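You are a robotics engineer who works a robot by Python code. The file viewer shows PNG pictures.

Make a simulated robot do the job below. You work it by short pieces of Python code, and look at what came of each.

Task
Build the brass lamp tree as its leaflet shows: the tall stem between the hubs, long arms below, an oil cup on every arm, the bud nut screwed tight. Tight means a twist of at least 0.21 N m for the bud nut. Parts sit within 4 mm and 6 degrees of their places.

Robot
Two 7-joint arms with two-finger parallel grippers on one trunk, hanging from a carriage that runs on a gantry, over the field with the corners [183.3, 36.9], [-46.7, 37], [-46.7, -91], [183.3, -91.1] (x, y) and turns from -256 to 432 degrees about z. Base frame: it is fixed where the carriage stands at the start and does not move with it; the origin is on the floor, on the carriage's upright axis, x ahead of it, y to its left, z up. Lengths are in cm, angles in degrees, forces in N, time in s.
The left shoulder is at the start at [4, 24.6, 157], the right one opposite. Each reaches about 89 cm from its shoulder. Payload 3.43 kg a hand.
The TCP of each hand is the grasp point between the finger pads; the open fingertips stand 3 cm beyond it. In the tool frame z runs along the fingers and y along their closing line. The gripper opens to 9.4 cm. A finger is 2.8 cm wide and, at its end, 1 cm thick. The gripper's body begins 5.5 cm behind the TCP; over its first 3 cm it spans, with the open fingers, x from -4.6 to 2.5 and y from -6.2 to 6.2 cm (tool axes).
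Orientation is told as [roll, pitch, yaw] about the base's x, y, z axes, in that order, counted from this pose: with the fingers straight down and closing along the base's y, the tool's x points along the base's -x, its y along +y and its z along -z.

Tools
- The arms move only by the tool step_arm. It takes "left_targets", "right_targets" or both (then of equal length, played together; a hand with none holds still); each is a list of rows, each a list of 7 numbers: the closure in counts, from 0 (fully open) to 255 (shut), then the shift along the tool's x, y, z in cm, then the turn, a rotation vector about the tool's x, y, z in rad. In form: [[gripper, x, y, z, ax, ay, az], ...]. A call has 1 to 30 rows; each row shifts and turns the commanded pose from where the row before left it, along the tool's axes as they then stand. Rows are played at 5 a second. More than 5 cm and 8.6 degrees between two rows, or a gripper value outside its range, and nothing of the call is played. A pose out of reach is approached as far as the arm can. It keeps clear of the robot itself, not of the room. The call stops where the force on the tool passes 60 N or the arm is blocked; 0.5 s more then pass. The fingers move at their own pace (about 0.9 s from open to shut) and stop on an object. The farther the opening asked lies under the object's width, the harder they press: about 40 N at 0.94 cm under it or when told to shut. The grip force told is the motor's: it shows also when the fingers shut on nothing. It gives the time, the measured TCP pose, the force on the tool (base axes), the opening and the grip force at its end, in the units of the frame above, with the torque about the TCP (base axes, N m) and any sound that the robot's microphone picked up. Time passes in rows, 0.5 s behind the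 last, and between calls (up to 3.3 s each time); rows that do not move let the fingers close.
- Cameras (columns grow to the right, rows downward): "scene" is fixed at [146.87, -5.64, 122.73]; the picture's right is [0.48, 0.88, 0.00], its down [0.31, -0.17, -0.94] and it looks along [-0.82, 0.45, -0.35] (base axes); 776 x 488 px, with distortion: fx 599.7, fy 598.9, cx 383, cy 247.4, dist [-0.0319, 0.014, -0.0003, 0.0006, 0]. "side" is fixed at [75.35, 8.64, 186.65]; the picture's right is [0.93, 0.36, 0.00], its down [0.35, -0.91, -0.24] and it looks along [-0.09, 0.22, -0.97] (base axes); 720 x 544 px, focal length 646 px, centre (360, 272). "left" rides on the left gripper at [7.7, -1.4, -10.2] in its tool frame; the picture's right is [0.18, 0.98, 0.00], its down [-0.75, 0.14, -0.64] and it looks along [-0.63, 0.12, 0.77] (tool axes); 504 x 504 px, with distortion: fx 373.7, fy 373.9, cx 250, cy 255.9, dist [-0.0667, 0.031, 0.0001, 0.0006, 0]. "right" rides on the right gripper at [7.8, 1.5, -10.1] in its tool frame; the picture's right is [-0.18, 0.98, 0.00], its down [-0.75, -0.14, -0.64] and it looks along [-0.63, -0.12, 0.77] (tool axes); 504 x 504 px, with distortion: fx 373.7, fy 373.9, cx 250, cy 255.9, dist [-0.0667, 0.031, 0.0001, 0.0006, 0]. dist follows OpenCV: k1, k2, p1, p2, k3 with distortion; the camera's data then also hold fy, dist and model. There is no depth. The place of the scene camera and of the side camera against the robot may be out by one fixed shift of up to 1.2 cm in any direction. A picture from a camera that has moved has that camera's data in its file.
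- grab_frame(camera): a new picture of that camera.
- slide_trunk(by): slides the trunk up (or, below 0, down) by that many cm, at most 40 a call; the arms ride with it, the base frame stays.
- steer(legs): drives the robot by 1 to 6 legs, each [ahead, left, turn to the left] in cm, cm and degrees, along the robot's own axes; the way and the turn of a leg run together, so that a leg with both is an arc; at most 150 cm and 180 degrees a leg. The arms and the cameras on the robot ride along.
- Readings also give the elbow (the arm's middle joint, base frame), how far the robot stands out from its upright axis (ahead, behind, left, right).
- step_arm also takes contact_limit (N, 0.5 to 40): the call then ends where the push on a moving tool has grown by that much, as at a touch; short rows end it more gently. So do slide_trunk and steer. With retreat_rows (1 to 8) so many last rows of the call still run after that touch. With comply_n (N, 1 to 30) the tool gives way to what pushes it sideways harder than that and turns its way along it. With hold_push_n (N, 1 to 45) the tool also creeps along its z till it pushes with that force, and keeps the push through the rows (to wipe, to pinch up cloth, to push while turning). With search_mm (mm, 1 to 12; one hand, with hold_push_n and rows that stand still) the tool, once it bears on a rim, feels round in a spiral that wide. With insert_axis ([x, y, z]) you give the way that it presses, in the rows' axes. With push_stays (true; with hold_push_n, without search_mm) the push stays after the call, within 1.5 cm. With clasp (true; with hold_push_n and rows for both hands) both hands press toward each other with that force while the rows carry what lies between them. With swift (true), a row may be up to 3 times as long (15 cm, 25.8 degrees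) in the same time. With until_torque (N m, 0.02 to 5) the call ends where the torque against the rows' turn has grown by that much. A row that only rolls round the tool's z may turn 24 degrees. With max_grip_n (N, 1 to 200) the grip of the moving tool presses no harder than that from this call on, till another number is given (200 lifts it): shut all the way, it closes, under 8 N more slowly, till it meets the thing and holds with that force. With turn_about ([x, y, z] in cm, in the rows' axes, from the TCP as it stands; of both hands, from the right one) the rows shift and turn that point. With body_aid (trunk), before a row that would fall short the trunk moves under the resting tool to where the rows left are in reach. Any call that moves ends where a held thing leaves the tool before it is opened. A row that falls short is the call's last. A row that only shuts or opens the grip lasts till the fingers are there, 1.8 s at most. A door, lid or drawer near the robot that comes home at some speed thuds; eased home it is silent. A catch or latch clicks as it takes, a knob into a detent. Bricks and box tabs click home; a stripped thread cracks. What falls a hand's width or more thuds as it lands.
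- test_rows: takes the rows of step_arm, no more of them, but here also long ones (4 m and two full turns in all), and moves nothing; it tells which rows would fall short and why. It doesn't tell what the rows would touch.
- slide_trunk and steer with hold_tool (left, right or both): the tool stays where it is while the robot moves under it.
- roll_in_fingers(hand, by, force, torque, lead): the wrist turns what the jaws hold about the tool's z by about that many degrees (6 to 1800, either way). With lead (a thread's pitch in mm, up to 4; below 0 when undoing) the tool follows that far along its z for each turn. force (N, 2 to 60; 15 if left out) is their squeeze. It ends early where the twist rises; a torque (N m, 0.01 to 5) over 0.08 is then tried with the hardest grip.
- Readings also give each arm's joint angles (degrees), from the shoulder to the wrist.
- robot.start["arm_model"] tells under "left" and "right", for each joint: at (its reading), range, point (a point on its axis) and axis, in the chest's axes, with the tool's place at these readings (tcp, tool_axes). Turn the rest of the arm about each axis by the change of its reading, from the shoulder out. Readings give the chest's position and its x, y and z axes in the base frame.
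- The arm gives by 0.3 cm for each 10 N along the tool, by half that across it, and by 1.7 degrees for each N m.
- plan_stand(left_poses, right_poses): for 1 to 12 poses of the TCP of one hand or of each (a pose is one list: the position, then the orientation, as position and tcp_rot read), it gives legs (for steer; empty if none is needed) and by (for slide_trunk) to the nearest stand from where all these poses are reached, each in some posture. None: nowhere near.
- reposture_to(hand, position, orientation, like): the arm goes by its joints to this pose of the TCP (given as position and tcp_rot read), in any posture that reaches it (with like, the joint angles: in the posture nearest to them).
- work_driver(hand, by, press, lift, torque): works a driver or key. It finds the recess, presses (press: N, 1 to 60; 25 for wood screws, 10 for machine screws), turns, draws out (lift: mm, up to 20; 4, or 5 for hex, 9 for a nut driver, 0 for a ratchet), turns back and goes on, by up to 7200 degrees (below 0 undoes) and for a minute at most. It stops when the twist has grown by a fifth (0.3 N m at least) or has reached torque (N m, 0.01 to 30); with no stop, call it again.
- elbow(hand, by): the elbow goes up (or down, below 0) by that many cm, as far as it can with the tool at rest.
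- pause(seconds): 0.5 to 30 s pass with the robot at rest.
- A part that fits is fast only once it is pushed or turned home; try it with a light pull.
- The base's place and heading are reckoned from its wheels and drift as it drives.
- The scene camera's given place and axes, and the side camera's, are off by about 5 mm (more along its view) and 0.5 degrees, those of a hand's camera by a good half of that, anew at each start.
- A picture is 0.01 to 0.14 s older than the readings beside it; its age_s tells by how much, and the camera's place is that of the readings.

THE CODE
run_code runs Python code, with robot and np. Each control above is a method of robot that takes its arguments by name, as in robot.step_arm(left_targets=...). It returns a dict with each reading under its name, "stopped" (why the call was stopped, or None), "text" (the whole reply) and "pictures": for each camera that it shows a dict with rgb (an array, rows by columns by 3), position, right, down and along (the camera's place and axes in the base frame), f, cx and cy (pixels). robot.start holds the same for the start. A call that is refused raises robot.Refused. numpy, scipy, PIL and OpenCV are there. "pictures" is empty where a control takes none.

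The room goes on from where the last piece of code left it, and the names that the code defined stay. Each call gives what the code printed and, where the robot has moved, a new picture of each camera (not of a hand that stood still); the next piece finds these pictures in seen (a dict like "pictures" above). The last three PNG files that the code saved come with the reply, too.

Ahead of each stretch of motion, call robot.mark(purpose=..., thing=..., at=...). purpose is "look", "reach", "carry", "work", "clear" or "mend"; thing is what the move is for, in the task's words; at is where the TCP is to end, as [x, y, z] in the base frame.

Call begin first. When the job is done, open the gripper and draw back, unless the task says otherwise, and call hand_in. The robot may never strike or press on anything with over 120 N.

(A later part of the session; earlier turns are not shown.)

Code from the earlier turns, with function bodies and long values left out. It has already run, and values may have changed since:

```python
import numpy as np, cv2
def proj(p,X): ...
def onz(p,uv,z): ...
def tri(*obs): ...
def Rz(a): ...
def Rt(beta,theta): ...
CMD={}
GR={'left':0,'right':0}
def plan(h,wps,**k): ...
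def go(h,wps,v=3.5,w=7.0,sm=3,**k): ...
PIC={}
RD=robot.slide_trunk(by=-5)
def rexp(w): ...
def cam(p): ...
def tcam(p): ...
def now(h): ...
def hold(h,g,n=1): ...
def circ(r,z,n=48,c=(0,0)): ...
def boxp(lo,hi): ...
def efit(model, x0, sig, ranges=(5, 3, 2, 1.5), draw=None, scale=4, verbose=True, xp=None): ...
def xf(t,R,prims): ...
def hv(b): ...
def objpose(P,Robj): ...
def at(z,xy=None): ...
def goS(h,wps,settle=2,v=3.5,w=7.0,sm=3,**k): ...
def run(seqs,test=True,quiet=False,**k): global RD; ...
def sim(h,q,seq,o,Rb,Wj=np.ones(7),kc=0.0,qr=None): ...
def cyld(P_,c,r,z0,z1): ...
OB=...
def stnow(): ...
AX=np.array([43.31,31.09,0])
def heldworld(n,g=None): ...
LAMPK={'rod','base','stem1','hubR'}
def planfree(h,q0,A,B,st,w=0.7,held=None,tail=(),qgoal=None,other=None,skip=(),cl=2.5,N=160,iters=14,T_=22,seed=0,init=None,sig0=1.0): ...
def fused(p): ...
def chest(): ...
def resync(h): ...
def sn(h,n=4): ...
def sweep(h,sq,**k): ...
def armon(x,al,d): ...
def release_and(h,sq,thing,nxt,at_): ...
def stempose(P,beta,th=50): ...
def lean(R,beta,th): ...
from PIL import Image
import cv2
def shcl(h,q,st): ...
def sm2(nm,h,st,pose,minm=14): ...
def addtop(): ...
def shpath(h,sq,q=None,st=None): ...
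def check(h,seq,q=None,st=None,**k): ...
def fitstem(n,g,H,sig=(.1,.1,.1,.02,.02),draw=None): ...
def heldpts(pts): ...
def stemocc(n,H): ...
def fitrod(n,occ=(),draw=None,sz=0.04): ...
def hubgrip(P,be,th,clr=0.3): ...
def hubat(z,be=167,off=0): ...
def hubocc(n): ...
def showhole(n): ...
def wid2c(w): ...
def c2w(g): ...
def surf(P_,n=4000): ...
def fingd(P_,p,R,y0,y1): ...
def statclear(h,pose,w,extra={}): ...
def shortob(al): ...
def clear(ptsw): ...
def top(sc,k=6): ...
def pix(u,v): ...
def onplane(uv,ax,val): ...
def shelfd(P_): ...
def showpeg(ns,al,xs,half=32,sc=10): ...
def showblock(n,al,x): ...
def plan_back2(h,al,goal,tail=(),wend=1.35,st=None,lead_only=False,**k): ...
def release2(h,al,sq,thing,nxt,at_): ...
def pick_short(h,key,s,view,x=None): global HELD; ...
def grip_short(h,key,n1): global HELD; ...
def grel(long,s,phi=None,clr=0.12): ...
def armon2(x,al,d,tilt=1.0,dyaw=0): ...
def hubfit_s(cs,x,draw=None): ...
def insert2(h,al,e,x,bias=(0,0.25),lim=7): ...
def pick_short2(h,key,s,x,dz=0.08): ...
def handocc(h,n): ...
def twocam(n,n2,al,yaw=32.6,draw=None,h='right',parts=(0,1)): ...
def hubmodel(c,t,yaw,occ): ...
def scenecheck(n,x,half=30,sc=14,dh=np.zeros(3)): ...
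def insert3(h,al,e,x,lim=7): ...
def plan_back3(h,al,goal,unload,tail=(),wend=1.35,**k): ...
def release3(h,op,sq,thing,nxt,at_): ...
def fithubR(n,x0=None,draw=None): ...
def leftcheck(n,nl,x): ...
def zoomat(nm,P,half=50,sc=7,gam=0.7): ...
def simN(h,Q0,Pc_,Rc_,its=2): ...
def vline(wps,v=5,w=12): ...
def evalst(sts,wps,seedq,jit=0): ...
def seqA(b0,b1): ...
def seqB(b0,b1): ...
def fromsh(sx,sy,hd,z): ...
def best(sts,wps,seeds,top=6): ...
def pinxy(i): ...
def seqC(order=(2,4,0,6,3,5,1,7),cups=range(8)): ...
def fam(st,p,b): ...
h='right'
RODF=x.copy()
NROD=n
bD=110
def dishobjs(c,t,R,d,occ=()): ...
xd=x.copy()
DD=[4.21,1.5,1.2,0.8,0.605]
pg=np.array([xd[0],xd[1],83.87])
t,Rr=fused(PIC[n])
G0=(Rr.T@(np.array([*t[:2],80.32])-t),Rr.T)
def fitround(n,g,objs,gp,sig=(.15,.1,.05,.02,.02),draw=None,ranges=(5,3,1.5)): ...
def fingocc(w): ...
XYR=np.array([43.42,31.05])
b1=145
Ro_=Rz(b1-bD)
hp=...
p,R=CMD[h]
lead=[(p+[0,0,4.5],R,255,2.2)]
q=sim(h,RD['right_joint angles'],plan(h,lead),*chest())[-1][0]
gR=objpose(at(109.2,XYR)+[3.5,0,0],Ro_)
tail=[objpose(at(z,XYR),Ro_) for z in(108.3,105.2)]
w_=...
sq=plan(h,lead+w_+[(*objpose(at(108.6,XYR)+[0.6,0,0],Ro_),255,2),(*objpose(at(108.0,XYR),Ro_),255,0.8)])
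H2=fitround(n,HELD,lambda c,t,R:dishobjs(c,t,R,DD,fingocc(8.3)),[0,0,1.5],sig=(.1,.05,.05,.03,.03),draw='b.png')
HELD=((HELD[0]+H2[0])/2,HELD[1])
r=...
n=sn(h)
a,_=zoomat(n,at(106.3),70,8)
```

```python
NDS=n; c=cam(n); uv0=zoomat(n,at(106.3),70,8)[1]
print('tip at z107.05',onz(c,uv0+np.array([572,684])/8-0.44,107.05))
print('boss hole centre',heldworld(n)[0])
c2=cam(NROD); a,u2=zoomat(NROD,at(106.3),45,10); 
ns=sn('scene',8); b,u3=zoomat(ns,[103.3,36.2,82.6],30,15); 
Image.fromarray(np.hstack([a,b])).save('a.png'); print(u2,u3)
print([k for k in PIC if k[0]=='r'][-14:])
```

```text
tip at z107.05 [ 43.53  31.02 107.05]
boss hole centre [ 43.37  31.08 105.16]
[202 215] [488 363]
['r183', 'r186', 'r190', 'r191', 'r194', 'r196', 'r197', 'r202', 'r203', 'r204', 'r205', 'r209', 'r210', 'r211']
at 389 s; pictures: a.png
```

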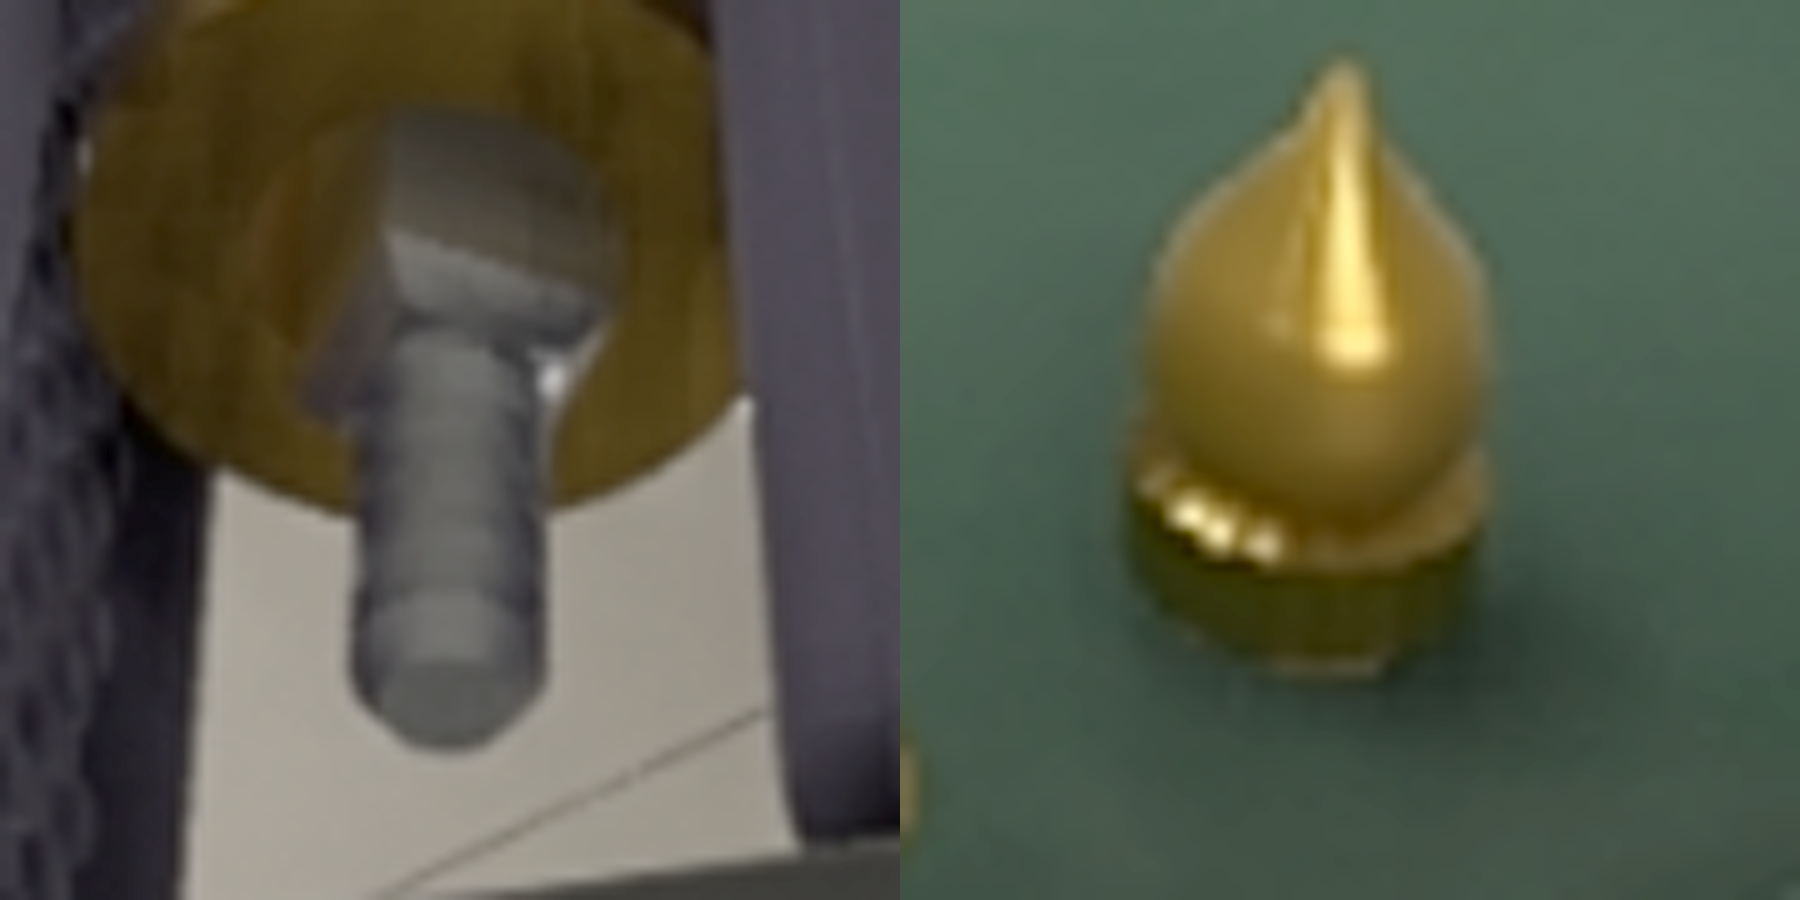

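```python
uA=np.array([202,215])+np.array([450,703])/10-0.45; uB=uv0+np.array([572,684])/8-0.44
print(tri((cam(NROD),uA),(cam(NDS),uB),(cam('r202'),proj(cam('r202'),RODF))))
for z in(107.05,107.2,107.3): print(z,onz(cam(NROD),uA,z),onz(cam(NDS),uB,z),onz(cam('r202'),proj(cam('r202'),RODF),z))
# unwrap the thread's near side in all hand pictures that see it from close
def unwrap(nm,xy,z0=105.5,z1=107.5,r=0.29):
    c=cam(nm); d=c['position'][:2]-xy; a0=np.arctan2(d[1],d[0]); aa=a0+np.linspace(-1.3,1.3,60); zz=np.linspace(z1,z0,200)
    X=np.stack([xy[0]+r*np.cos(aa)[None]+0*zz[:,None],xy[1]+r*np.sin(aa)[None]+0*zz[:,None],zz[:,None]+0*aa[None]],2); uv=proj(c,X.reshape(-1,3)).reshape(200,60,2).astype(np.float32)
    g=cv2.remap(PIC[nm]['rgb'].astype(np.float32).mean(2),uv[...,0],uv[...,1],cv2.INTER_CUBIC); g=g-cv2.GaussianBlur(g,(0,0),sigmaX=1,sigmaY=14); return np.clip(128+g/g.std()*45,0,255).astype(np.uint8)
cand=[]
for k,p in PIC.items():
    if isinstance(p,dict) and p.get('hand') in('left','right') and k!='tmp':
        try: c=cam(k)
        except Exception: continue
        v=at(106.5)-c['position']; D=np.linalg.norm(v); u=proj(c,at(106.5))
        if v@c['along']>0 and D<24 and 20<u[0]<480 and 20<u[1]<270: cand.append((np.hypot(*v[:2])/D/D,k,round(D,1)))
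cand.sort(reverse=True); print(cand[:12])
ims=[]
for _,k,_2 in cand[:6]:
    a,_=zoomat(k,at(106.5),24,6); ims.append(np.vstack([a,cv2.cvtColor(cv2.resize(unwrap(k,np.array([43.39,31.08])),(288,600)),cv2.COLOR_GRAY2RGB)]))
Image.fromarray(np.hstack(ims)).save('a.png')
```

```text
(array([ 43.35,  31.17, 107.42]), [0.03, 0.03, 0.01])
107.05 [ 43.63  30.92 107.05] [ 43.53  31.02 107.05] [ 43.42  31.09 107.05]
107.2 [ 43.51  31.01 107.2 ] [ 43.47  31.09 107.2 ] [ 43.39  31.12 107.2 ]
107.3 [ 43.43  31.07 107.3 ] [ 43.42  31.14 107.3 ] [ 43.37  31.15 107.3 ]
[(np.float64(0.08346948450984956), 'r13', np.float64(7.3)), (np.float64(0.07334634385403542), 'r22', np.float64(8.0)), (np.float64(0.06809525594586331), 'r12', np.float64(8.1)), (np.float64(0.06454808190084572), 'l142', np.float64(15.5)), (np.float64(0.06418039093926763), 'l146', np.float64(15.5)), (np.float64(0.06418039093926763), 'l145', np.float64(15.5)), (np.float64(0.06415035408391301), 'l144', np.float64(15.5)), (np.float64(0.06415035408391301), 'l143', np.float64(15.5)), (np.float64(0.06202844604011533), 'l159', np.float64(16.1)), (np.float64(0.05961301648206257), 'l141', np.float64(16.7)), (np.float64(0.058738625198793734), 'r204', np.float64(11.2)), (np.float64(0.05867167075346934), 'l157', np.float64(17.0))]
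at 389 s; pictures: a.png
```

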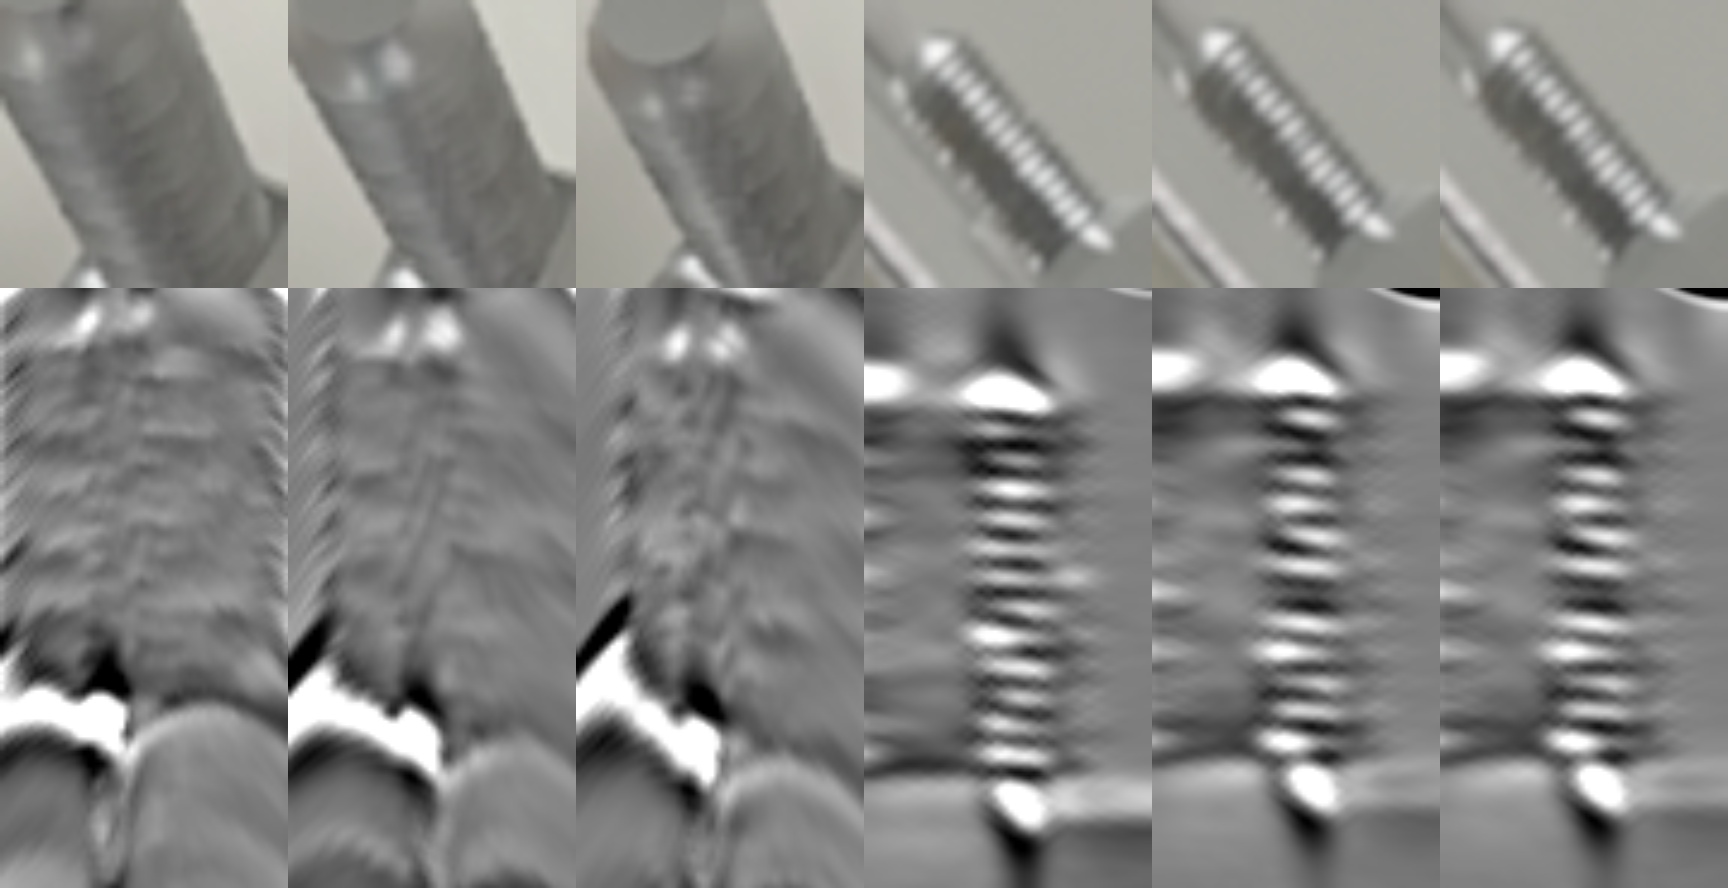

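```python
RODT=np.array([43.40,31.10,107.28])
OB['dishL']=lambda P_:np.minimum(cyld(P_,AX,4.25,105.9,106.7),cyld(P_,AX,3.3,105.15,106.0)); LAMPK.add('dishL')
NU=np.array([103.3,36.2,80.32]); bN=125
resync(h); p,R=CMD[h]
lead=[(p+[0,0,2.2],R,0,1.2),(p+[2.0,0,4.0],R,0,2.2)]
q=sim(h,RD['right_joint angles'],plan(h,lead),*chest())[-1][0]
gN=(NU+[0,0,10.5],Rt(bN,0)); w_=planfree(h,q,lead[-1][:2],gN,stnow(),w=7,tail=[(NU+[0,0,3.2],gN[1])],cl=4,iters=14,sig0=.5,qgoal=np.array([15,68,-118,60,5,5,-55.]))
w_=[(a,b,wid2c(4.6)*np.clip((i-5)/10,0,1)) for i,(a,b) in enumerate(w_)]
g0=GR[h]; GR[h]=0; sq=plan(h,lead+w_); GR[h]=g0; check(h,sq)
robot.mark(purpose='clear',thing='dish',at=lead[-1][0].tolist())
r=run({h:hold(h,0,1)},quiet=True); print(RD['right_grip_width'],RD['right_ft_force'])
robot.mark(purpose='reach',thing='bud nut',at=(NU+[0,0,3.2]).tolist())
r=sweep(h,sq); n=sn(h); NN=n; a,_=zoomat(n,NU+[0,0,2.3],60,7); Image.fromarray(a).save('a.png')
```

```text
plan cost 33.7 clear 2.6 margin 21 [[53, 33, 112], [63, 35, 108], [72, 37, 100], [83, 37, 94], [94, 37, 91]]
 rows 24 min margin 21 (j5 row 4) max err 0.00 end q [  17.   67. -123.   65.   14.    3.  -59.] elbow [ 95.  35. 145.] max dq 7
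   near: fing-dishL 0.3@0, fing-nut 3.1@22, fing-rod 3.3@4, fing-stem2L 3.4@0, fing-A77 3.7@0, fing-A257 3.7@0
   shelf 10.5@7 elbow [ 79.  42. 153.] min j2 34
9.4 [0.8, 0.3, 1.1]
t 395.4 chest z 160.26 
  ! stops so far: 1
  right [103.28  36.35  90.8 ] err [-0.02  0.15 -0.02] [-0.2   0.13  0.08] F [-0.28, 0.0, 0.16] T [0.0, 0.03, 0.02] w 4.63 0.1 
    q [16.3, 67.5, -121.5, 64.7, 13.0, 3.3, -60.1] elb [95.21, 34.64, 145.26]
at 395 s; pictures: scene, right, side, a.png
```

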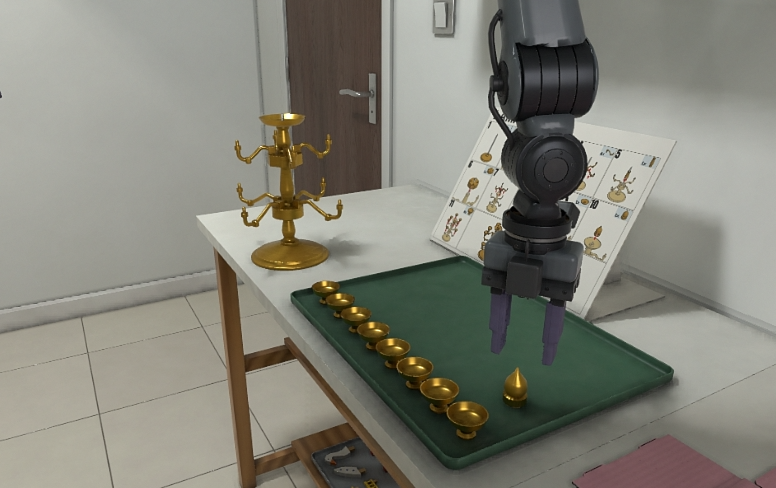

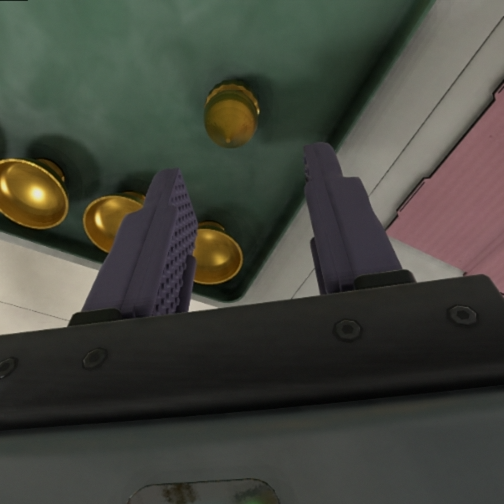

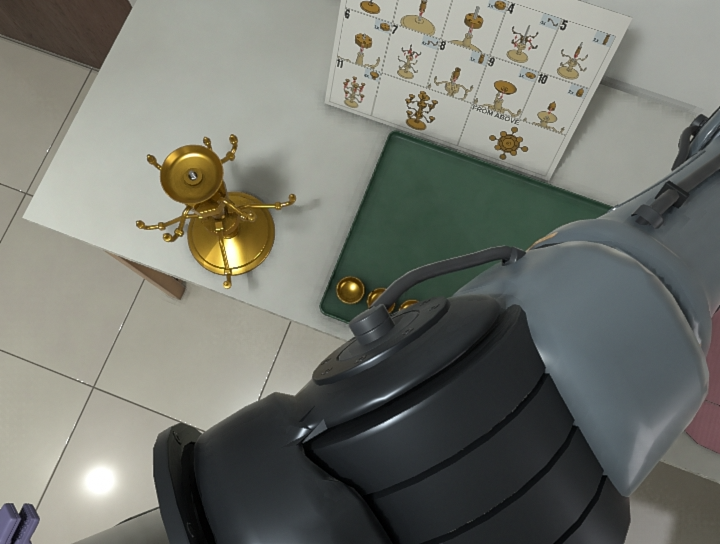

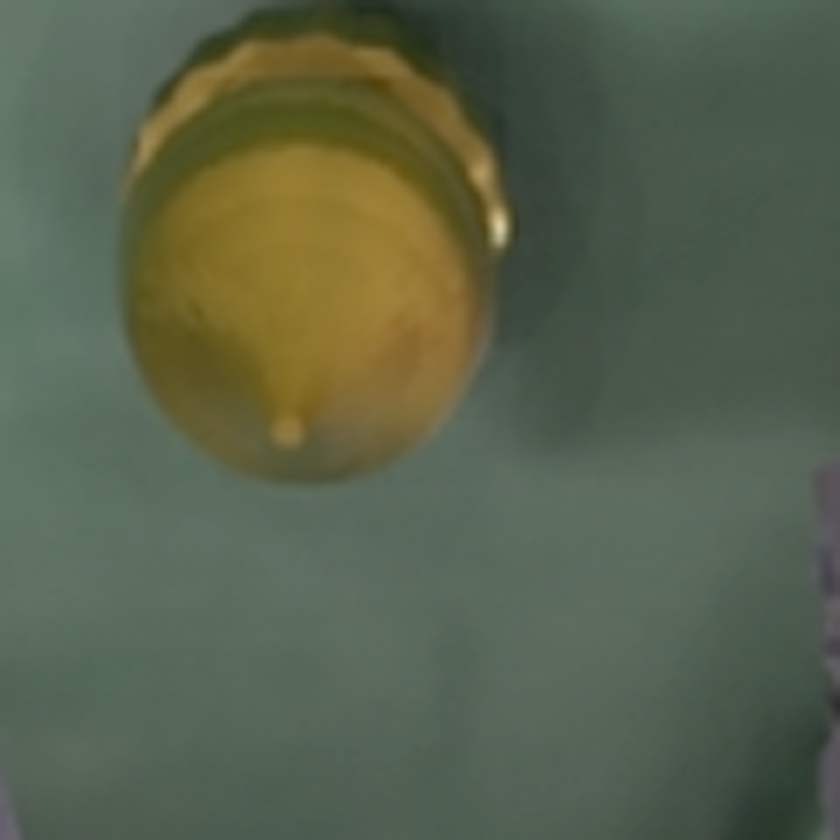

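```python
u4=zoomat(n,NU+[0,0,2.3],60,7)[1]; ut=u4+np.array([289,432])/7-0.43; us=u3+np.array([1345-900,72])/15-0.47
T,res=tri((cam(NN),ut),(cam(ns),us)); print(T,res)
def nutprims(d):
    rr,z0,z1,rb,zb,r2,z2,r3,z3,H=d
    return [np.vstack([circ(rr,z0),circ(rr,z1)]),np.vstack([circ(0.8*rb,z1+0.25),circ(0.96*rb,zb-0.38),circ(rb,zb),circ(0.95*rb,zb+0.38),circ(r2,z2),circ(r3,z3)]),np.vstack([circ(r3,z3),circ(0.1,H)])]
c=cam(NN); cs=cam(ns)
d0=[1.3,0.15,1.15,1.2,2.3,0.85,3.2,0.35,3.95,T[2]-80.32]
x=efit(lambda x:[(c,xf(np.r_[x[:2],80.32],np.eye(3),nutprims(x[2:12])),'any',()),(cs,xf(np.r_[x[:2]+x[12]*cs['right'][:2],80.32+x[13]],np.eye(3),nutprims(x[2:12])),'any',())],[*T[:2],*d0,0,0],[.3,.3,.1,.1,.2,.1,.2,.15,.05,.1,.05,.15,.15,.08],ranges=(3,2,1.5,1.2),draw='b.png'); xn=x.copy()
```

```text
[102.15  36.78  85.17] [0.01, 0.01]
fit n 162 rms 0.30 x [102.208, 36.576, 1.402, 0.34, 1.257, 1.308, 2.092, 1.06, 3.226, 0.463, 3.974, 4.748, 0.106, 0.171] sd [0.008, 0.018, 0.011, 0.048, 0.117, 0.017, 0.101, 0.041, 0.047, 0.059, 0.048, 0.074, 0.018, 0.051]
at 395 s; pictures: b.png
```

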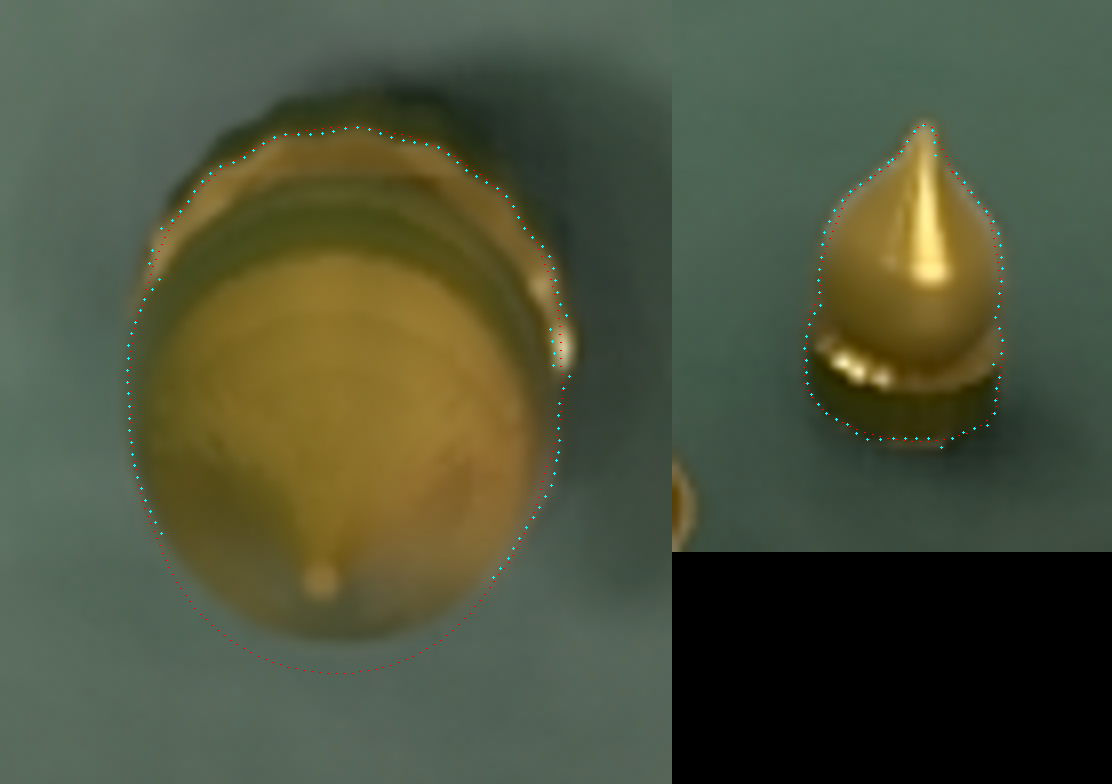

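```python
def nutobjs(c,t,R,d,occ=()):
    P_=xf(t,R,nutprims(d)); return [(c,P_,'any',occ),(c,xf(t,R,[circ(d[0],d[2])]),'gold',list(occ)+P_[1:])]
x=efit(lambda x:nutobjs(c,np.r_[x[:2],80.32],np.eye(3),x[2:12])+[(cs,xf(np.r_[x[:2]+x[12]*cs['right'][:2],80.32+x[13]],np.eye(3),nutprims(x[2:12])),'any',())],[102.15,36.78,1.4,0.3,1.35,1.3,2.3,1.05,3.3,0.45,4.05,4.87,0,0],[.1,.1,.1,.1,.2,.1,.2,.15,.05,.1,.05,.15,.1,.05],ranges=(2,1.5,1.2),draw='b.png'); xn=x.copy()
print(onz(c,ut,80.32+x[11]))
```

```text
fit n 234 rms 0.22 x [102.149, 36.805, 1.407, 0.396, 1.272, 1.335, 2.341, 1.076, 3.289, 0.475, 4.057, 4.795, -0.02, 0.01] sd [0.006, 0.016, 0.008, 0.039, 0.051, 0.01, 0.059, 0.024, 0.046, 0.052, 0.047, 0.067, 0.016, 0.038]
[102.17  36.76  85.11]
at 395 s; pictures: b.png
```

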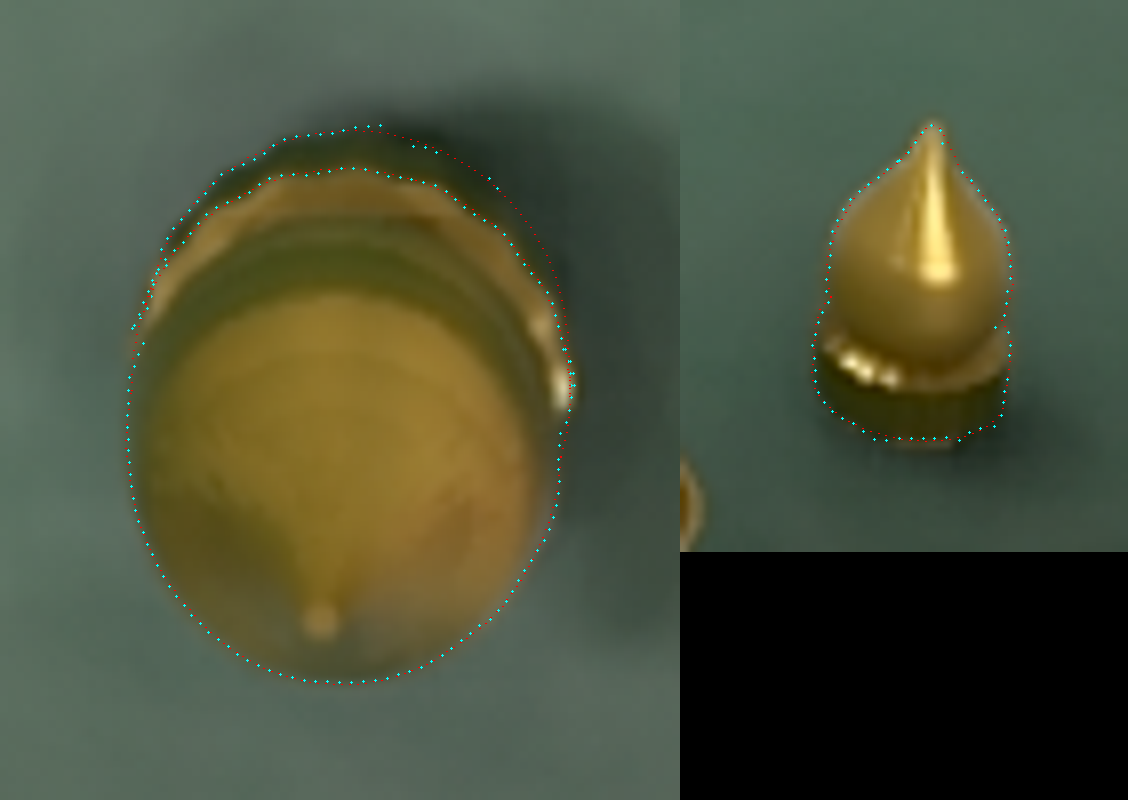

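```python
ND_=xn[2:12]; R=Rt(bN,0); pg=np.array([102.155,36.79,83.62]); resync(h)
r=goS(h,[(pg+[0,0,4.5],R,wid2c(4.4),2.2),(pg+[0,0,1.2],R,wid2c(4.4),1.8)],sm=2,settle=1); resync(h)
r=goS(h,[(pg,R,wid2c(4.4),0.45)],sm=1,settle=1,contact_limit=4)
n=sn(h); c=cam(n); t,Rr=fused(PIC[n]); fo=xf(t,Rr,fingocc(4.4))
x=efit(lambda x:nutobjs(c,x,np.eye(3),ND_,fo),[102.15,36.79,80.32],[.15,.15,.04],ranges=(3,2,1.2),draw='b.png'); print('nut in tool',Rr.T@(x-t))
```

```text
t 396.9 chest z 160.26 
  ! stops so far: 1
  right [102.29  36.74  84.99] err [ 0.14 -0.05  0.17] [ 0.45 -0.22 -0.04] F [0.3, 0.4, -0.4] T [0.01, 0.0, 0.0] w 4.43 0.1 
    q [9.8, 54.7, -118.0, 45.4, 13.2, 8.1, -54.4] elb [92.79, 30.83, 138.23]
t 398.0 chest z 160.26 
  ! stops so far: 1
  right [102.1   36.79  83.58] err [-0.05  0.   -0.04] [ 0.01  0.04 -0.02] F [-0.6, -0.2, 0.3] T [-0.02, -0.02, -0.01] w 4.43 0.0 
    q [7.4, 50.6, -116.6, 37.9, 13.5, 11.5, -52.8] elb [92.51, 29.1, 136.53]
fit n 256 rms 0.32 x [102.166, 36.783, 80.266] sd [0.005, 0.008, 0.015]
nut in tool [-0.05  0.05  3.31]
at 398 s; pictures: scene, right, side, b.png
```

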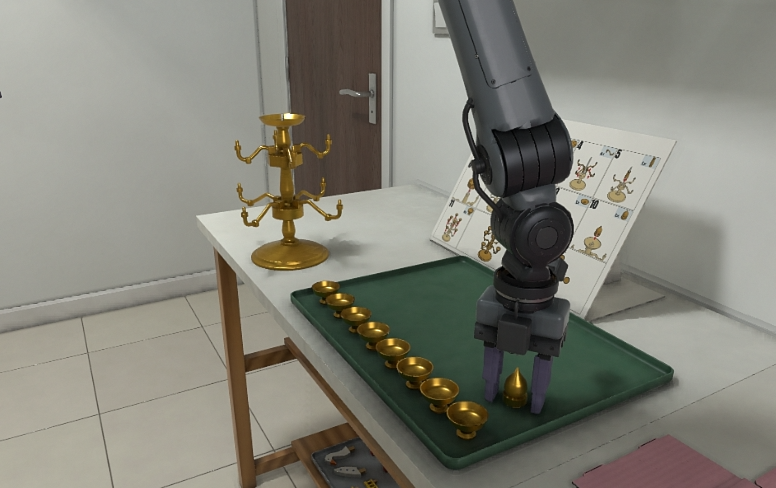

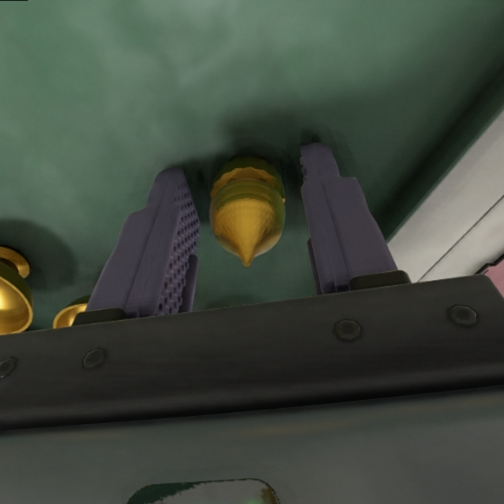

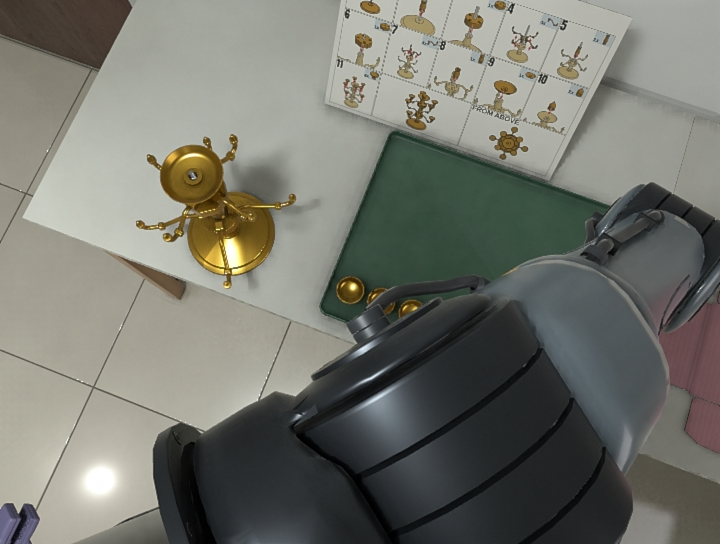

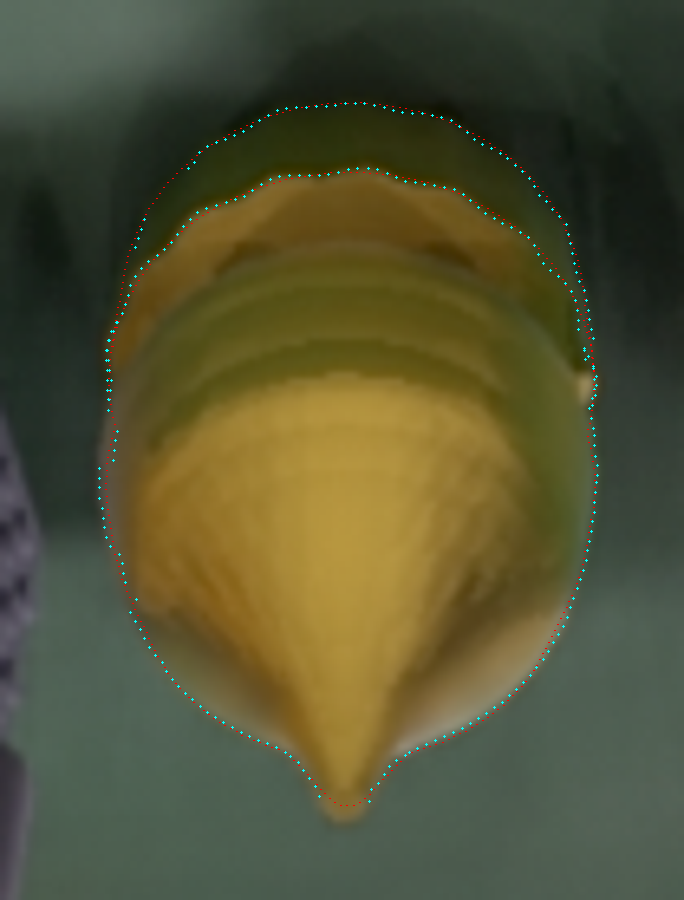

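```python
r=run({h:hold(h,255,1)})
n=sn(h); t,Rr=fused(PIC[n]); G0=(Rr.T@(np.array([*t[:2],80.27])-t),Rr.T)
HELD=fitround(n,G0,lambda c,t,R:nutobjs(c,t,R,ND_,fingocc(2.75)),[0,0,0.8],sig=(.1,.05,.03,.01,.01),ranges=(3,2,1.2)); print(HELD[0],heldworld(n)); OB.pop('nut',None)
assert 2.5<RD['right_grip_width']<3.0
b1=205; Ro_=Rz(b1-bN); hp=heldpts([(0,0,z,1.4) for z in(1.0,1.0,1.0,1.0,2.3,3.2)])
p,R=CMD[h]; lead=[(p+[0,0,4.5],R,255,2.2)]; q=sim(h,RD['right_joint angles'],plan(h,lead),*chest())[-1][0]
gR=objpose(at(109.6,RODT[:2])-4.5*hv(b1),Ro_); tail=[objpose(at(z,RODT[:2]),Ro_) for z in(108.3,106.5)]
w_=planfree(h,q,lead[-1][:2],gR,stnow(),w=2.8,held=hp,tail=tail,cl=4,iters=14,sig0=.5,qgoal=np.array([78,36,-112,95,-62,-10,-100.]))
sq=plan(h,lead+w_+[(*objpose(at(108.4,RODT[:2])-1.7*hv(b1),Ro_),255,1.6)]); check(h,sq,w=2.8,held=hp)
robot.mark(purpose='carry',thing='bud nut',at=objpose(at(106.9,RODT[:2]),Ro_)[0].tolist())
r=sweep(h,sq); n=sn(h); a,u5=zoomat(n,RODT,60,7); Image.fromarray(a).save('a.png'); print(u5,(proj(cam(n),RODT)-u5+.5)*7)
H2=fitround(n,HELD,lambda c,t,R:nutobjs(c,t,R,ND_,fingocc(2.75)),[0,0,0.8],sig=(.1,.05,.03,.03,.02),ranges=(3,2,1.2),draw='b.png'); print(H2[0]-HELD[0],heldworld(n,H2))
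```

```text
t 399.1 chest z 160.26 
  ! stops so far: 1
  right [102.12  36.79  83.58] err [-0.   -0.01 -0.01] [ 0.    0.02 -0.01] F [-0.1, -0.14, 0.41] T [-0.02, 0.0, 0.05] w 2.7 39.5 
    q [7.4, 50.6, -116.6, 37.9, 13.5, 11.5, -52.8] elb [92.64, 29.33, 136.6]
fit n 140 rms 0.29 x [-0.034, 0.0, 0.028, -0.005, -0.001] sd [0.01, 0.007, 0.022, 0.005, 0.004]
[-0.04  0.    3.34] (array([102.14,  36.75,  80.24]), array([[ 1.,  0., -0.],
       [ 0.,  1.,  0.],
       [ 0., -0.,  1.]]))
 plan cost 31.3 clear 2.2 margin 24 [[94, 36, 90], [83, 36, 94], [73, 36, 98], [63, 37, 103], [54, 35, 109]]
 rows 24 min margin 23 (j3 row 6) max err 0.00 end q [  79.   36. -115.   93.  -58.  -10.  -97.] elbow [ 68.  40. 153.] max dq 8
   near: held-tray 0.2@0, held-table 0.6@0, fing-tray 1.0@0, held-rod 1.1@23, held-dishL 1.3@23, fing-table 1.3@0, fing-rod 1.9@23, fing-dishL 2.1@23, held-stem2L 2.8@23
   shelf 10.7@17 elbow [ 76.  42. 152.] min j2 36
t 404.4 chest z 160.35 
  ! stops so far: 1
  right [ 44.95  31.77 111.61] err [ 0.03 -0.04 -0.13] [-0.35 -0.03 -0.21] F [-0.4, 0.15, -1.23] T [-0.03, 0.01, 0.0] w 2.7 39.5 
    q [77.1, 37.0, -112.6, 92.1, -59.5, -11.0, -98.3] elb [68.12, 40.06, 152.68]
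[180  75] [424.87 421.02]
fit n 109 rms 0.29 x [-0.001, 0.007, 0.029, 0.003, 0.003] sd [0.012, 0.008, 0.025, 0.006, 0.004]
[0.   0.01 0.03] (array([ 44.97,  31.77, 108.24]), array([[ 0.18, -0.98,  0.  ],
       [ 0.98,  0.18,  0.01],
       [-0.01,  0.  ,  1.  ]]))
at 404 s; pictures: scene, right, side, a.png, b.png
```

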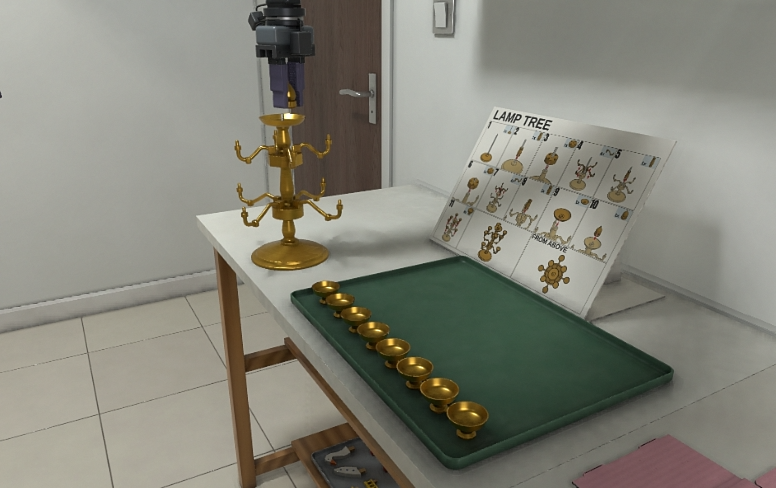

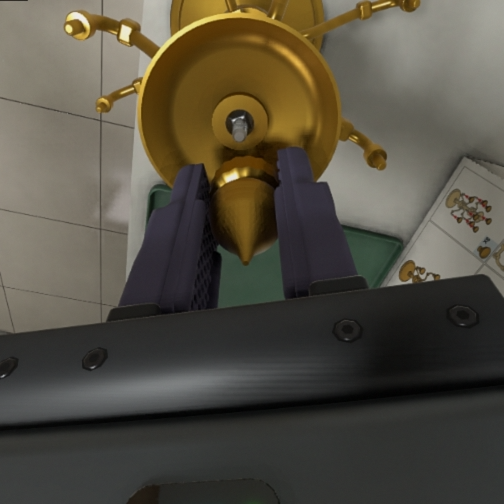

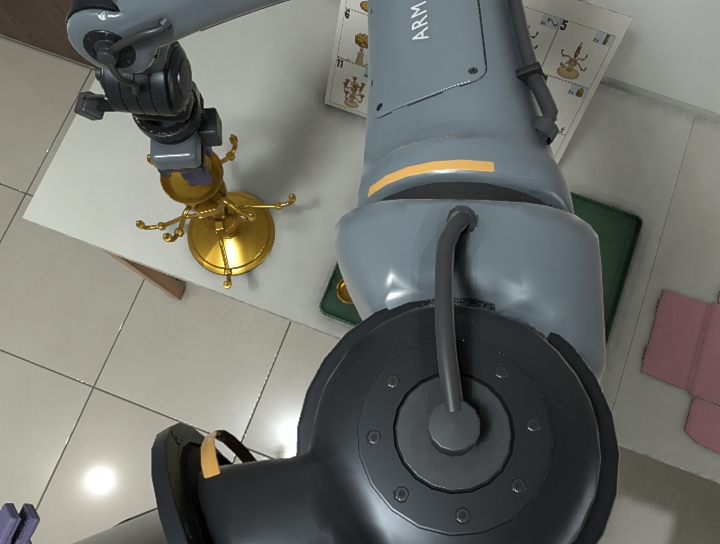

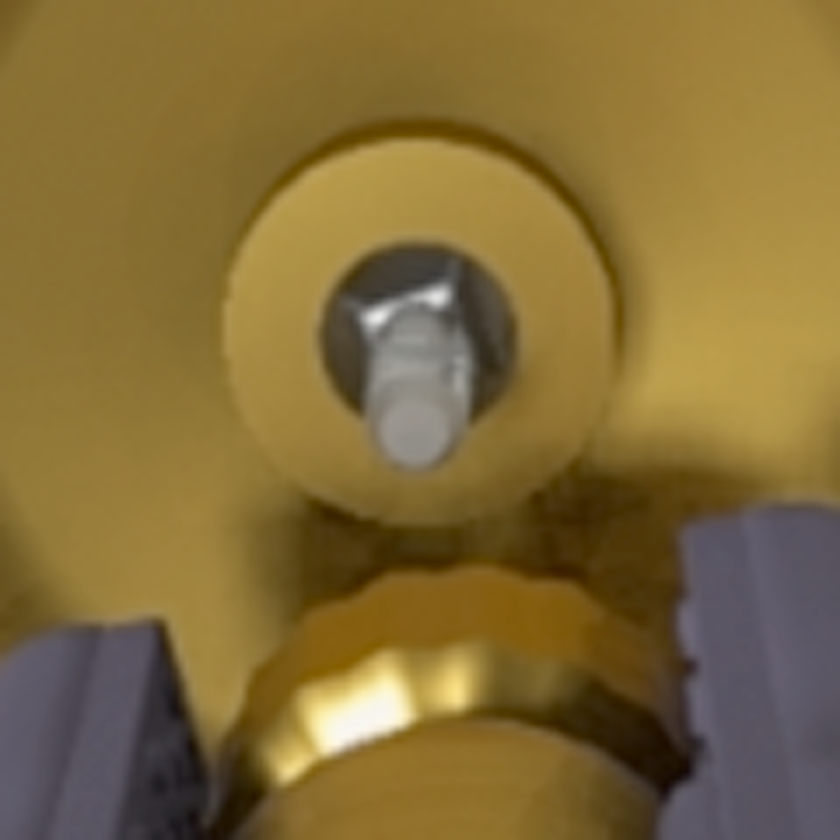

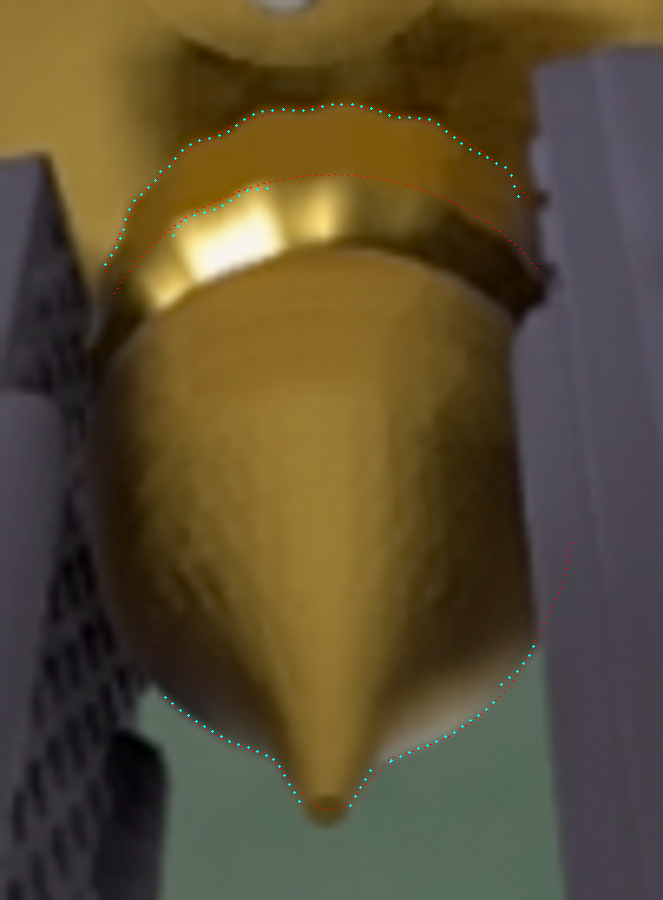

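```python
c=cam(n); uC=u5+np.array([415,432])/7-0.43; uH=u5+np.array([418,337])/7-0.43
print(onz(c,uC,107.28),onz(c,uH,105.96)); print(tri((cam(NROD),uA),(cam(NDS),uB),(c,uC)))
x=efit(lambda x:dishobjs(c,x,np.eye(3),DD,xf(*fused(PIC[n]),fingocc(2.7))+xf(*heldworld(n),nutprims(ND_))+[np.vstack([circ(0.33,105.9,c=RODT[:2]),circ(0.33,107.3,c=RODT[:2])])]),[43.4,31.08,105.16],[.2,.2,.1],ranges=(4,2,1.5))
print(CMD[h][1][:,2], now(h)[1][:,2])
```

```text
[ 43.48  31.06 107.28] [ 43.41  31.03 105.96]
(array([ 43.48,  31.07, 107.23]), [0.03, 0.04, 0.02])
fit n 275 rms 0.18 x [43.463, 31.04, 105.058] sd [0.003, 0.002, 0.008]
[-0. -0. -1.] [-0.   -0.01 -1.  ]
at 404 s; pictures: none, as the robot has not moved
```

```python
XYN=np.array([43.47,31.06]); resync(h)
r=goS(h,[(*objpose(at(108.0,XYN),Ro_),255,0.9),(*objpose(at(107.55,XYN),Ro_),255,0.4)],sm=2,settle=2)
n=sn(h); t,Rr=heldworld(n); print(t-at(107.55,XYN),Rr[:,2]); resync(h)
r=go(h,[(*objpose(at(107.4,XYN),Ro_),255,0.08),(*objpose(at(106.2,XYN),Ro_),255,0.12)],sm=1,contact_limit=3)
n=sn(h); print(heldworld(n)[0])
```

```text
t 405.7 chest z 160.35 
  ! stops so far: 1
  right [ 43.41  31.1  110.93] err [-0.04  0.05  0.04] [ 0.13 -0.27  0.19] F [0.19, 0.17, -1.43] T [0.01, 0.01, -0.02] w 2.7 39.8 
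    q [76.4, 33.7, -112.5, 88.9, -59.7, -10.8, -98.1] elb [66.21, 39.29, 152.31]
[-0.03  0.06  0.04] [-0. -0.  1.]
t 409.0 chest z 160.35 
  ! stops so far: 1 
  ! stopped in row 13 (right hand): the force on the tool changed by as much as was asked; the commanded pose now lies on the row's line, as far along as the tool got
  right [ 43.49  31.09 109.54] err [0. 0. 0.] [0. 0. 0.] F [-0.8, 1.1, -2.9] T [0.05, 0.02, 0.0] w 2.69 39.8 
    q [74.9, 33.5, -112.9, 87.7, -57.5, -11.4, -99.4] elb [66.52, 39.15, 151.26]
[ 43.48  31.1  106.2 ]
at 409 s; pictures: scene, right, side
```

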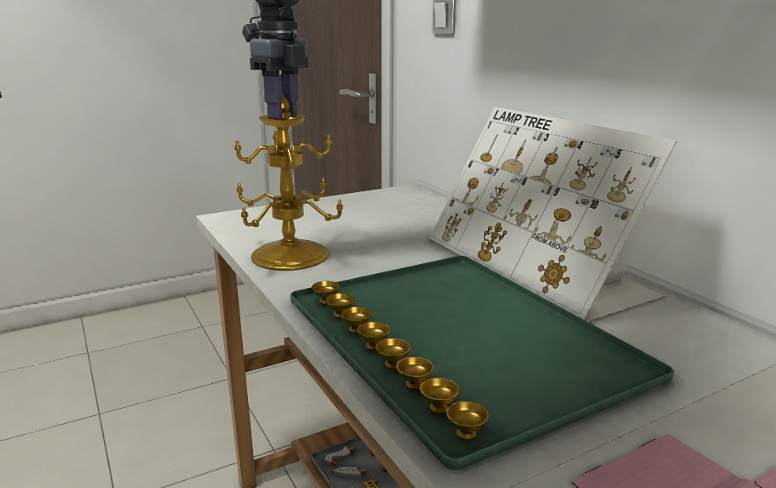

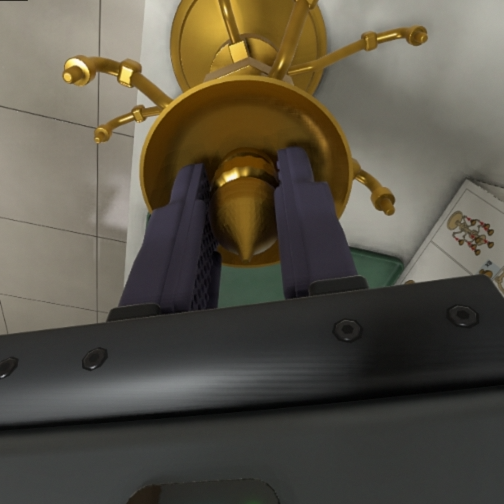

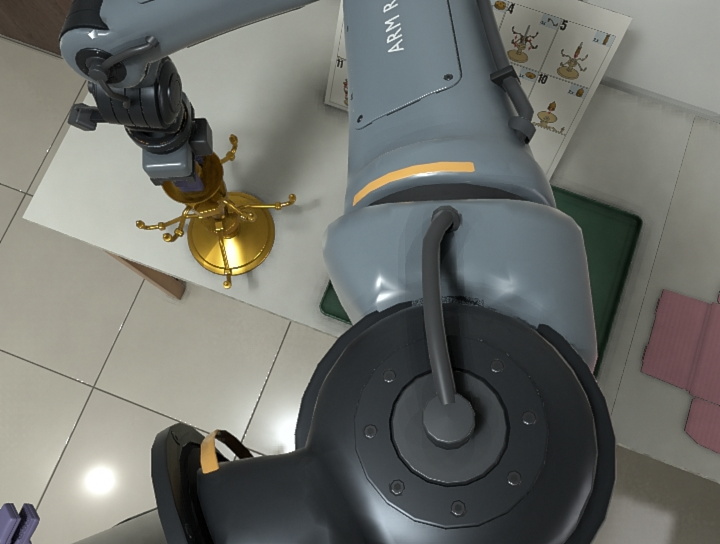

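```python
REF2={k:sn(k,8) for k in('side','scene')}
robot.mark(purpose='work',thing='bud nut',at=(now(h)[0]-[0,0,0.3]).tolist())
z0=now(h)[0][2]
r=robot.roll_in_fingers(hand='right',by=1500,force=15,torque=0.08,lead=1.0); RD=r; print(r['text'][:1500]); resync(h); print(now(h)[0],z0-now(h)[0][2])
n=sn(h)
```

```text
time: 469.5
left_position: [45.11, -14.59, 114.11]
left_tcp_rot: [-106.6, 34.9, 163.3]
left_ft_force: [0.3, -0.6, 0.1]
left_mean force: [0.07, -0.01, -0.25]
left_ft_torque: [0.0, 0.05, -0.03]
left_grip_width: 0.94
left_finger_force: 0.1
left_joint angles: [-39.0, 32.9, -16.2, 94.0, -40.9, 57.3, 110.1]
left_elbow: [50.93, -54.18, 136.32]
right_position: [43.25, 31.0, 109.21]
right_tcp_rot: [0.5, 0.2, 99.8]
right_ft_force: [-0.2, -0.5, -0.6]
right_mean force: [0.13, 0.03, 0.19]
right_ft_torque: [-0.02, 0.02, -0.01]
right_grip_width: 4.24
right_finger_force: 0.0
right_joint angles: [39.9, 31.3, -55.4, 79.9, -83.5, -40.4, 165.6]
right_elbow: [71.92, 33.61, 138.4]
trunk travel left (down, up): [-75.7, 2.4]
robot x, y, heading: [67.5, -13.33, 142.5]
stands out: [54.8, 20.3, 50.1, 48.5]
chest position: [67.27, -13.15, 160.41]
chest axes: [[-0.7929, 0.6094, 0.0], [-0.6094, -0.7929, 0.0], [0.0, 0.0, 1.0]]
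stops so far: 1
fingers rolled: 769.0
strokes: 8
[ 43.51  31.1  109.18] 0.3646019887542309
at 470 s; pictures: scene, right, side
```

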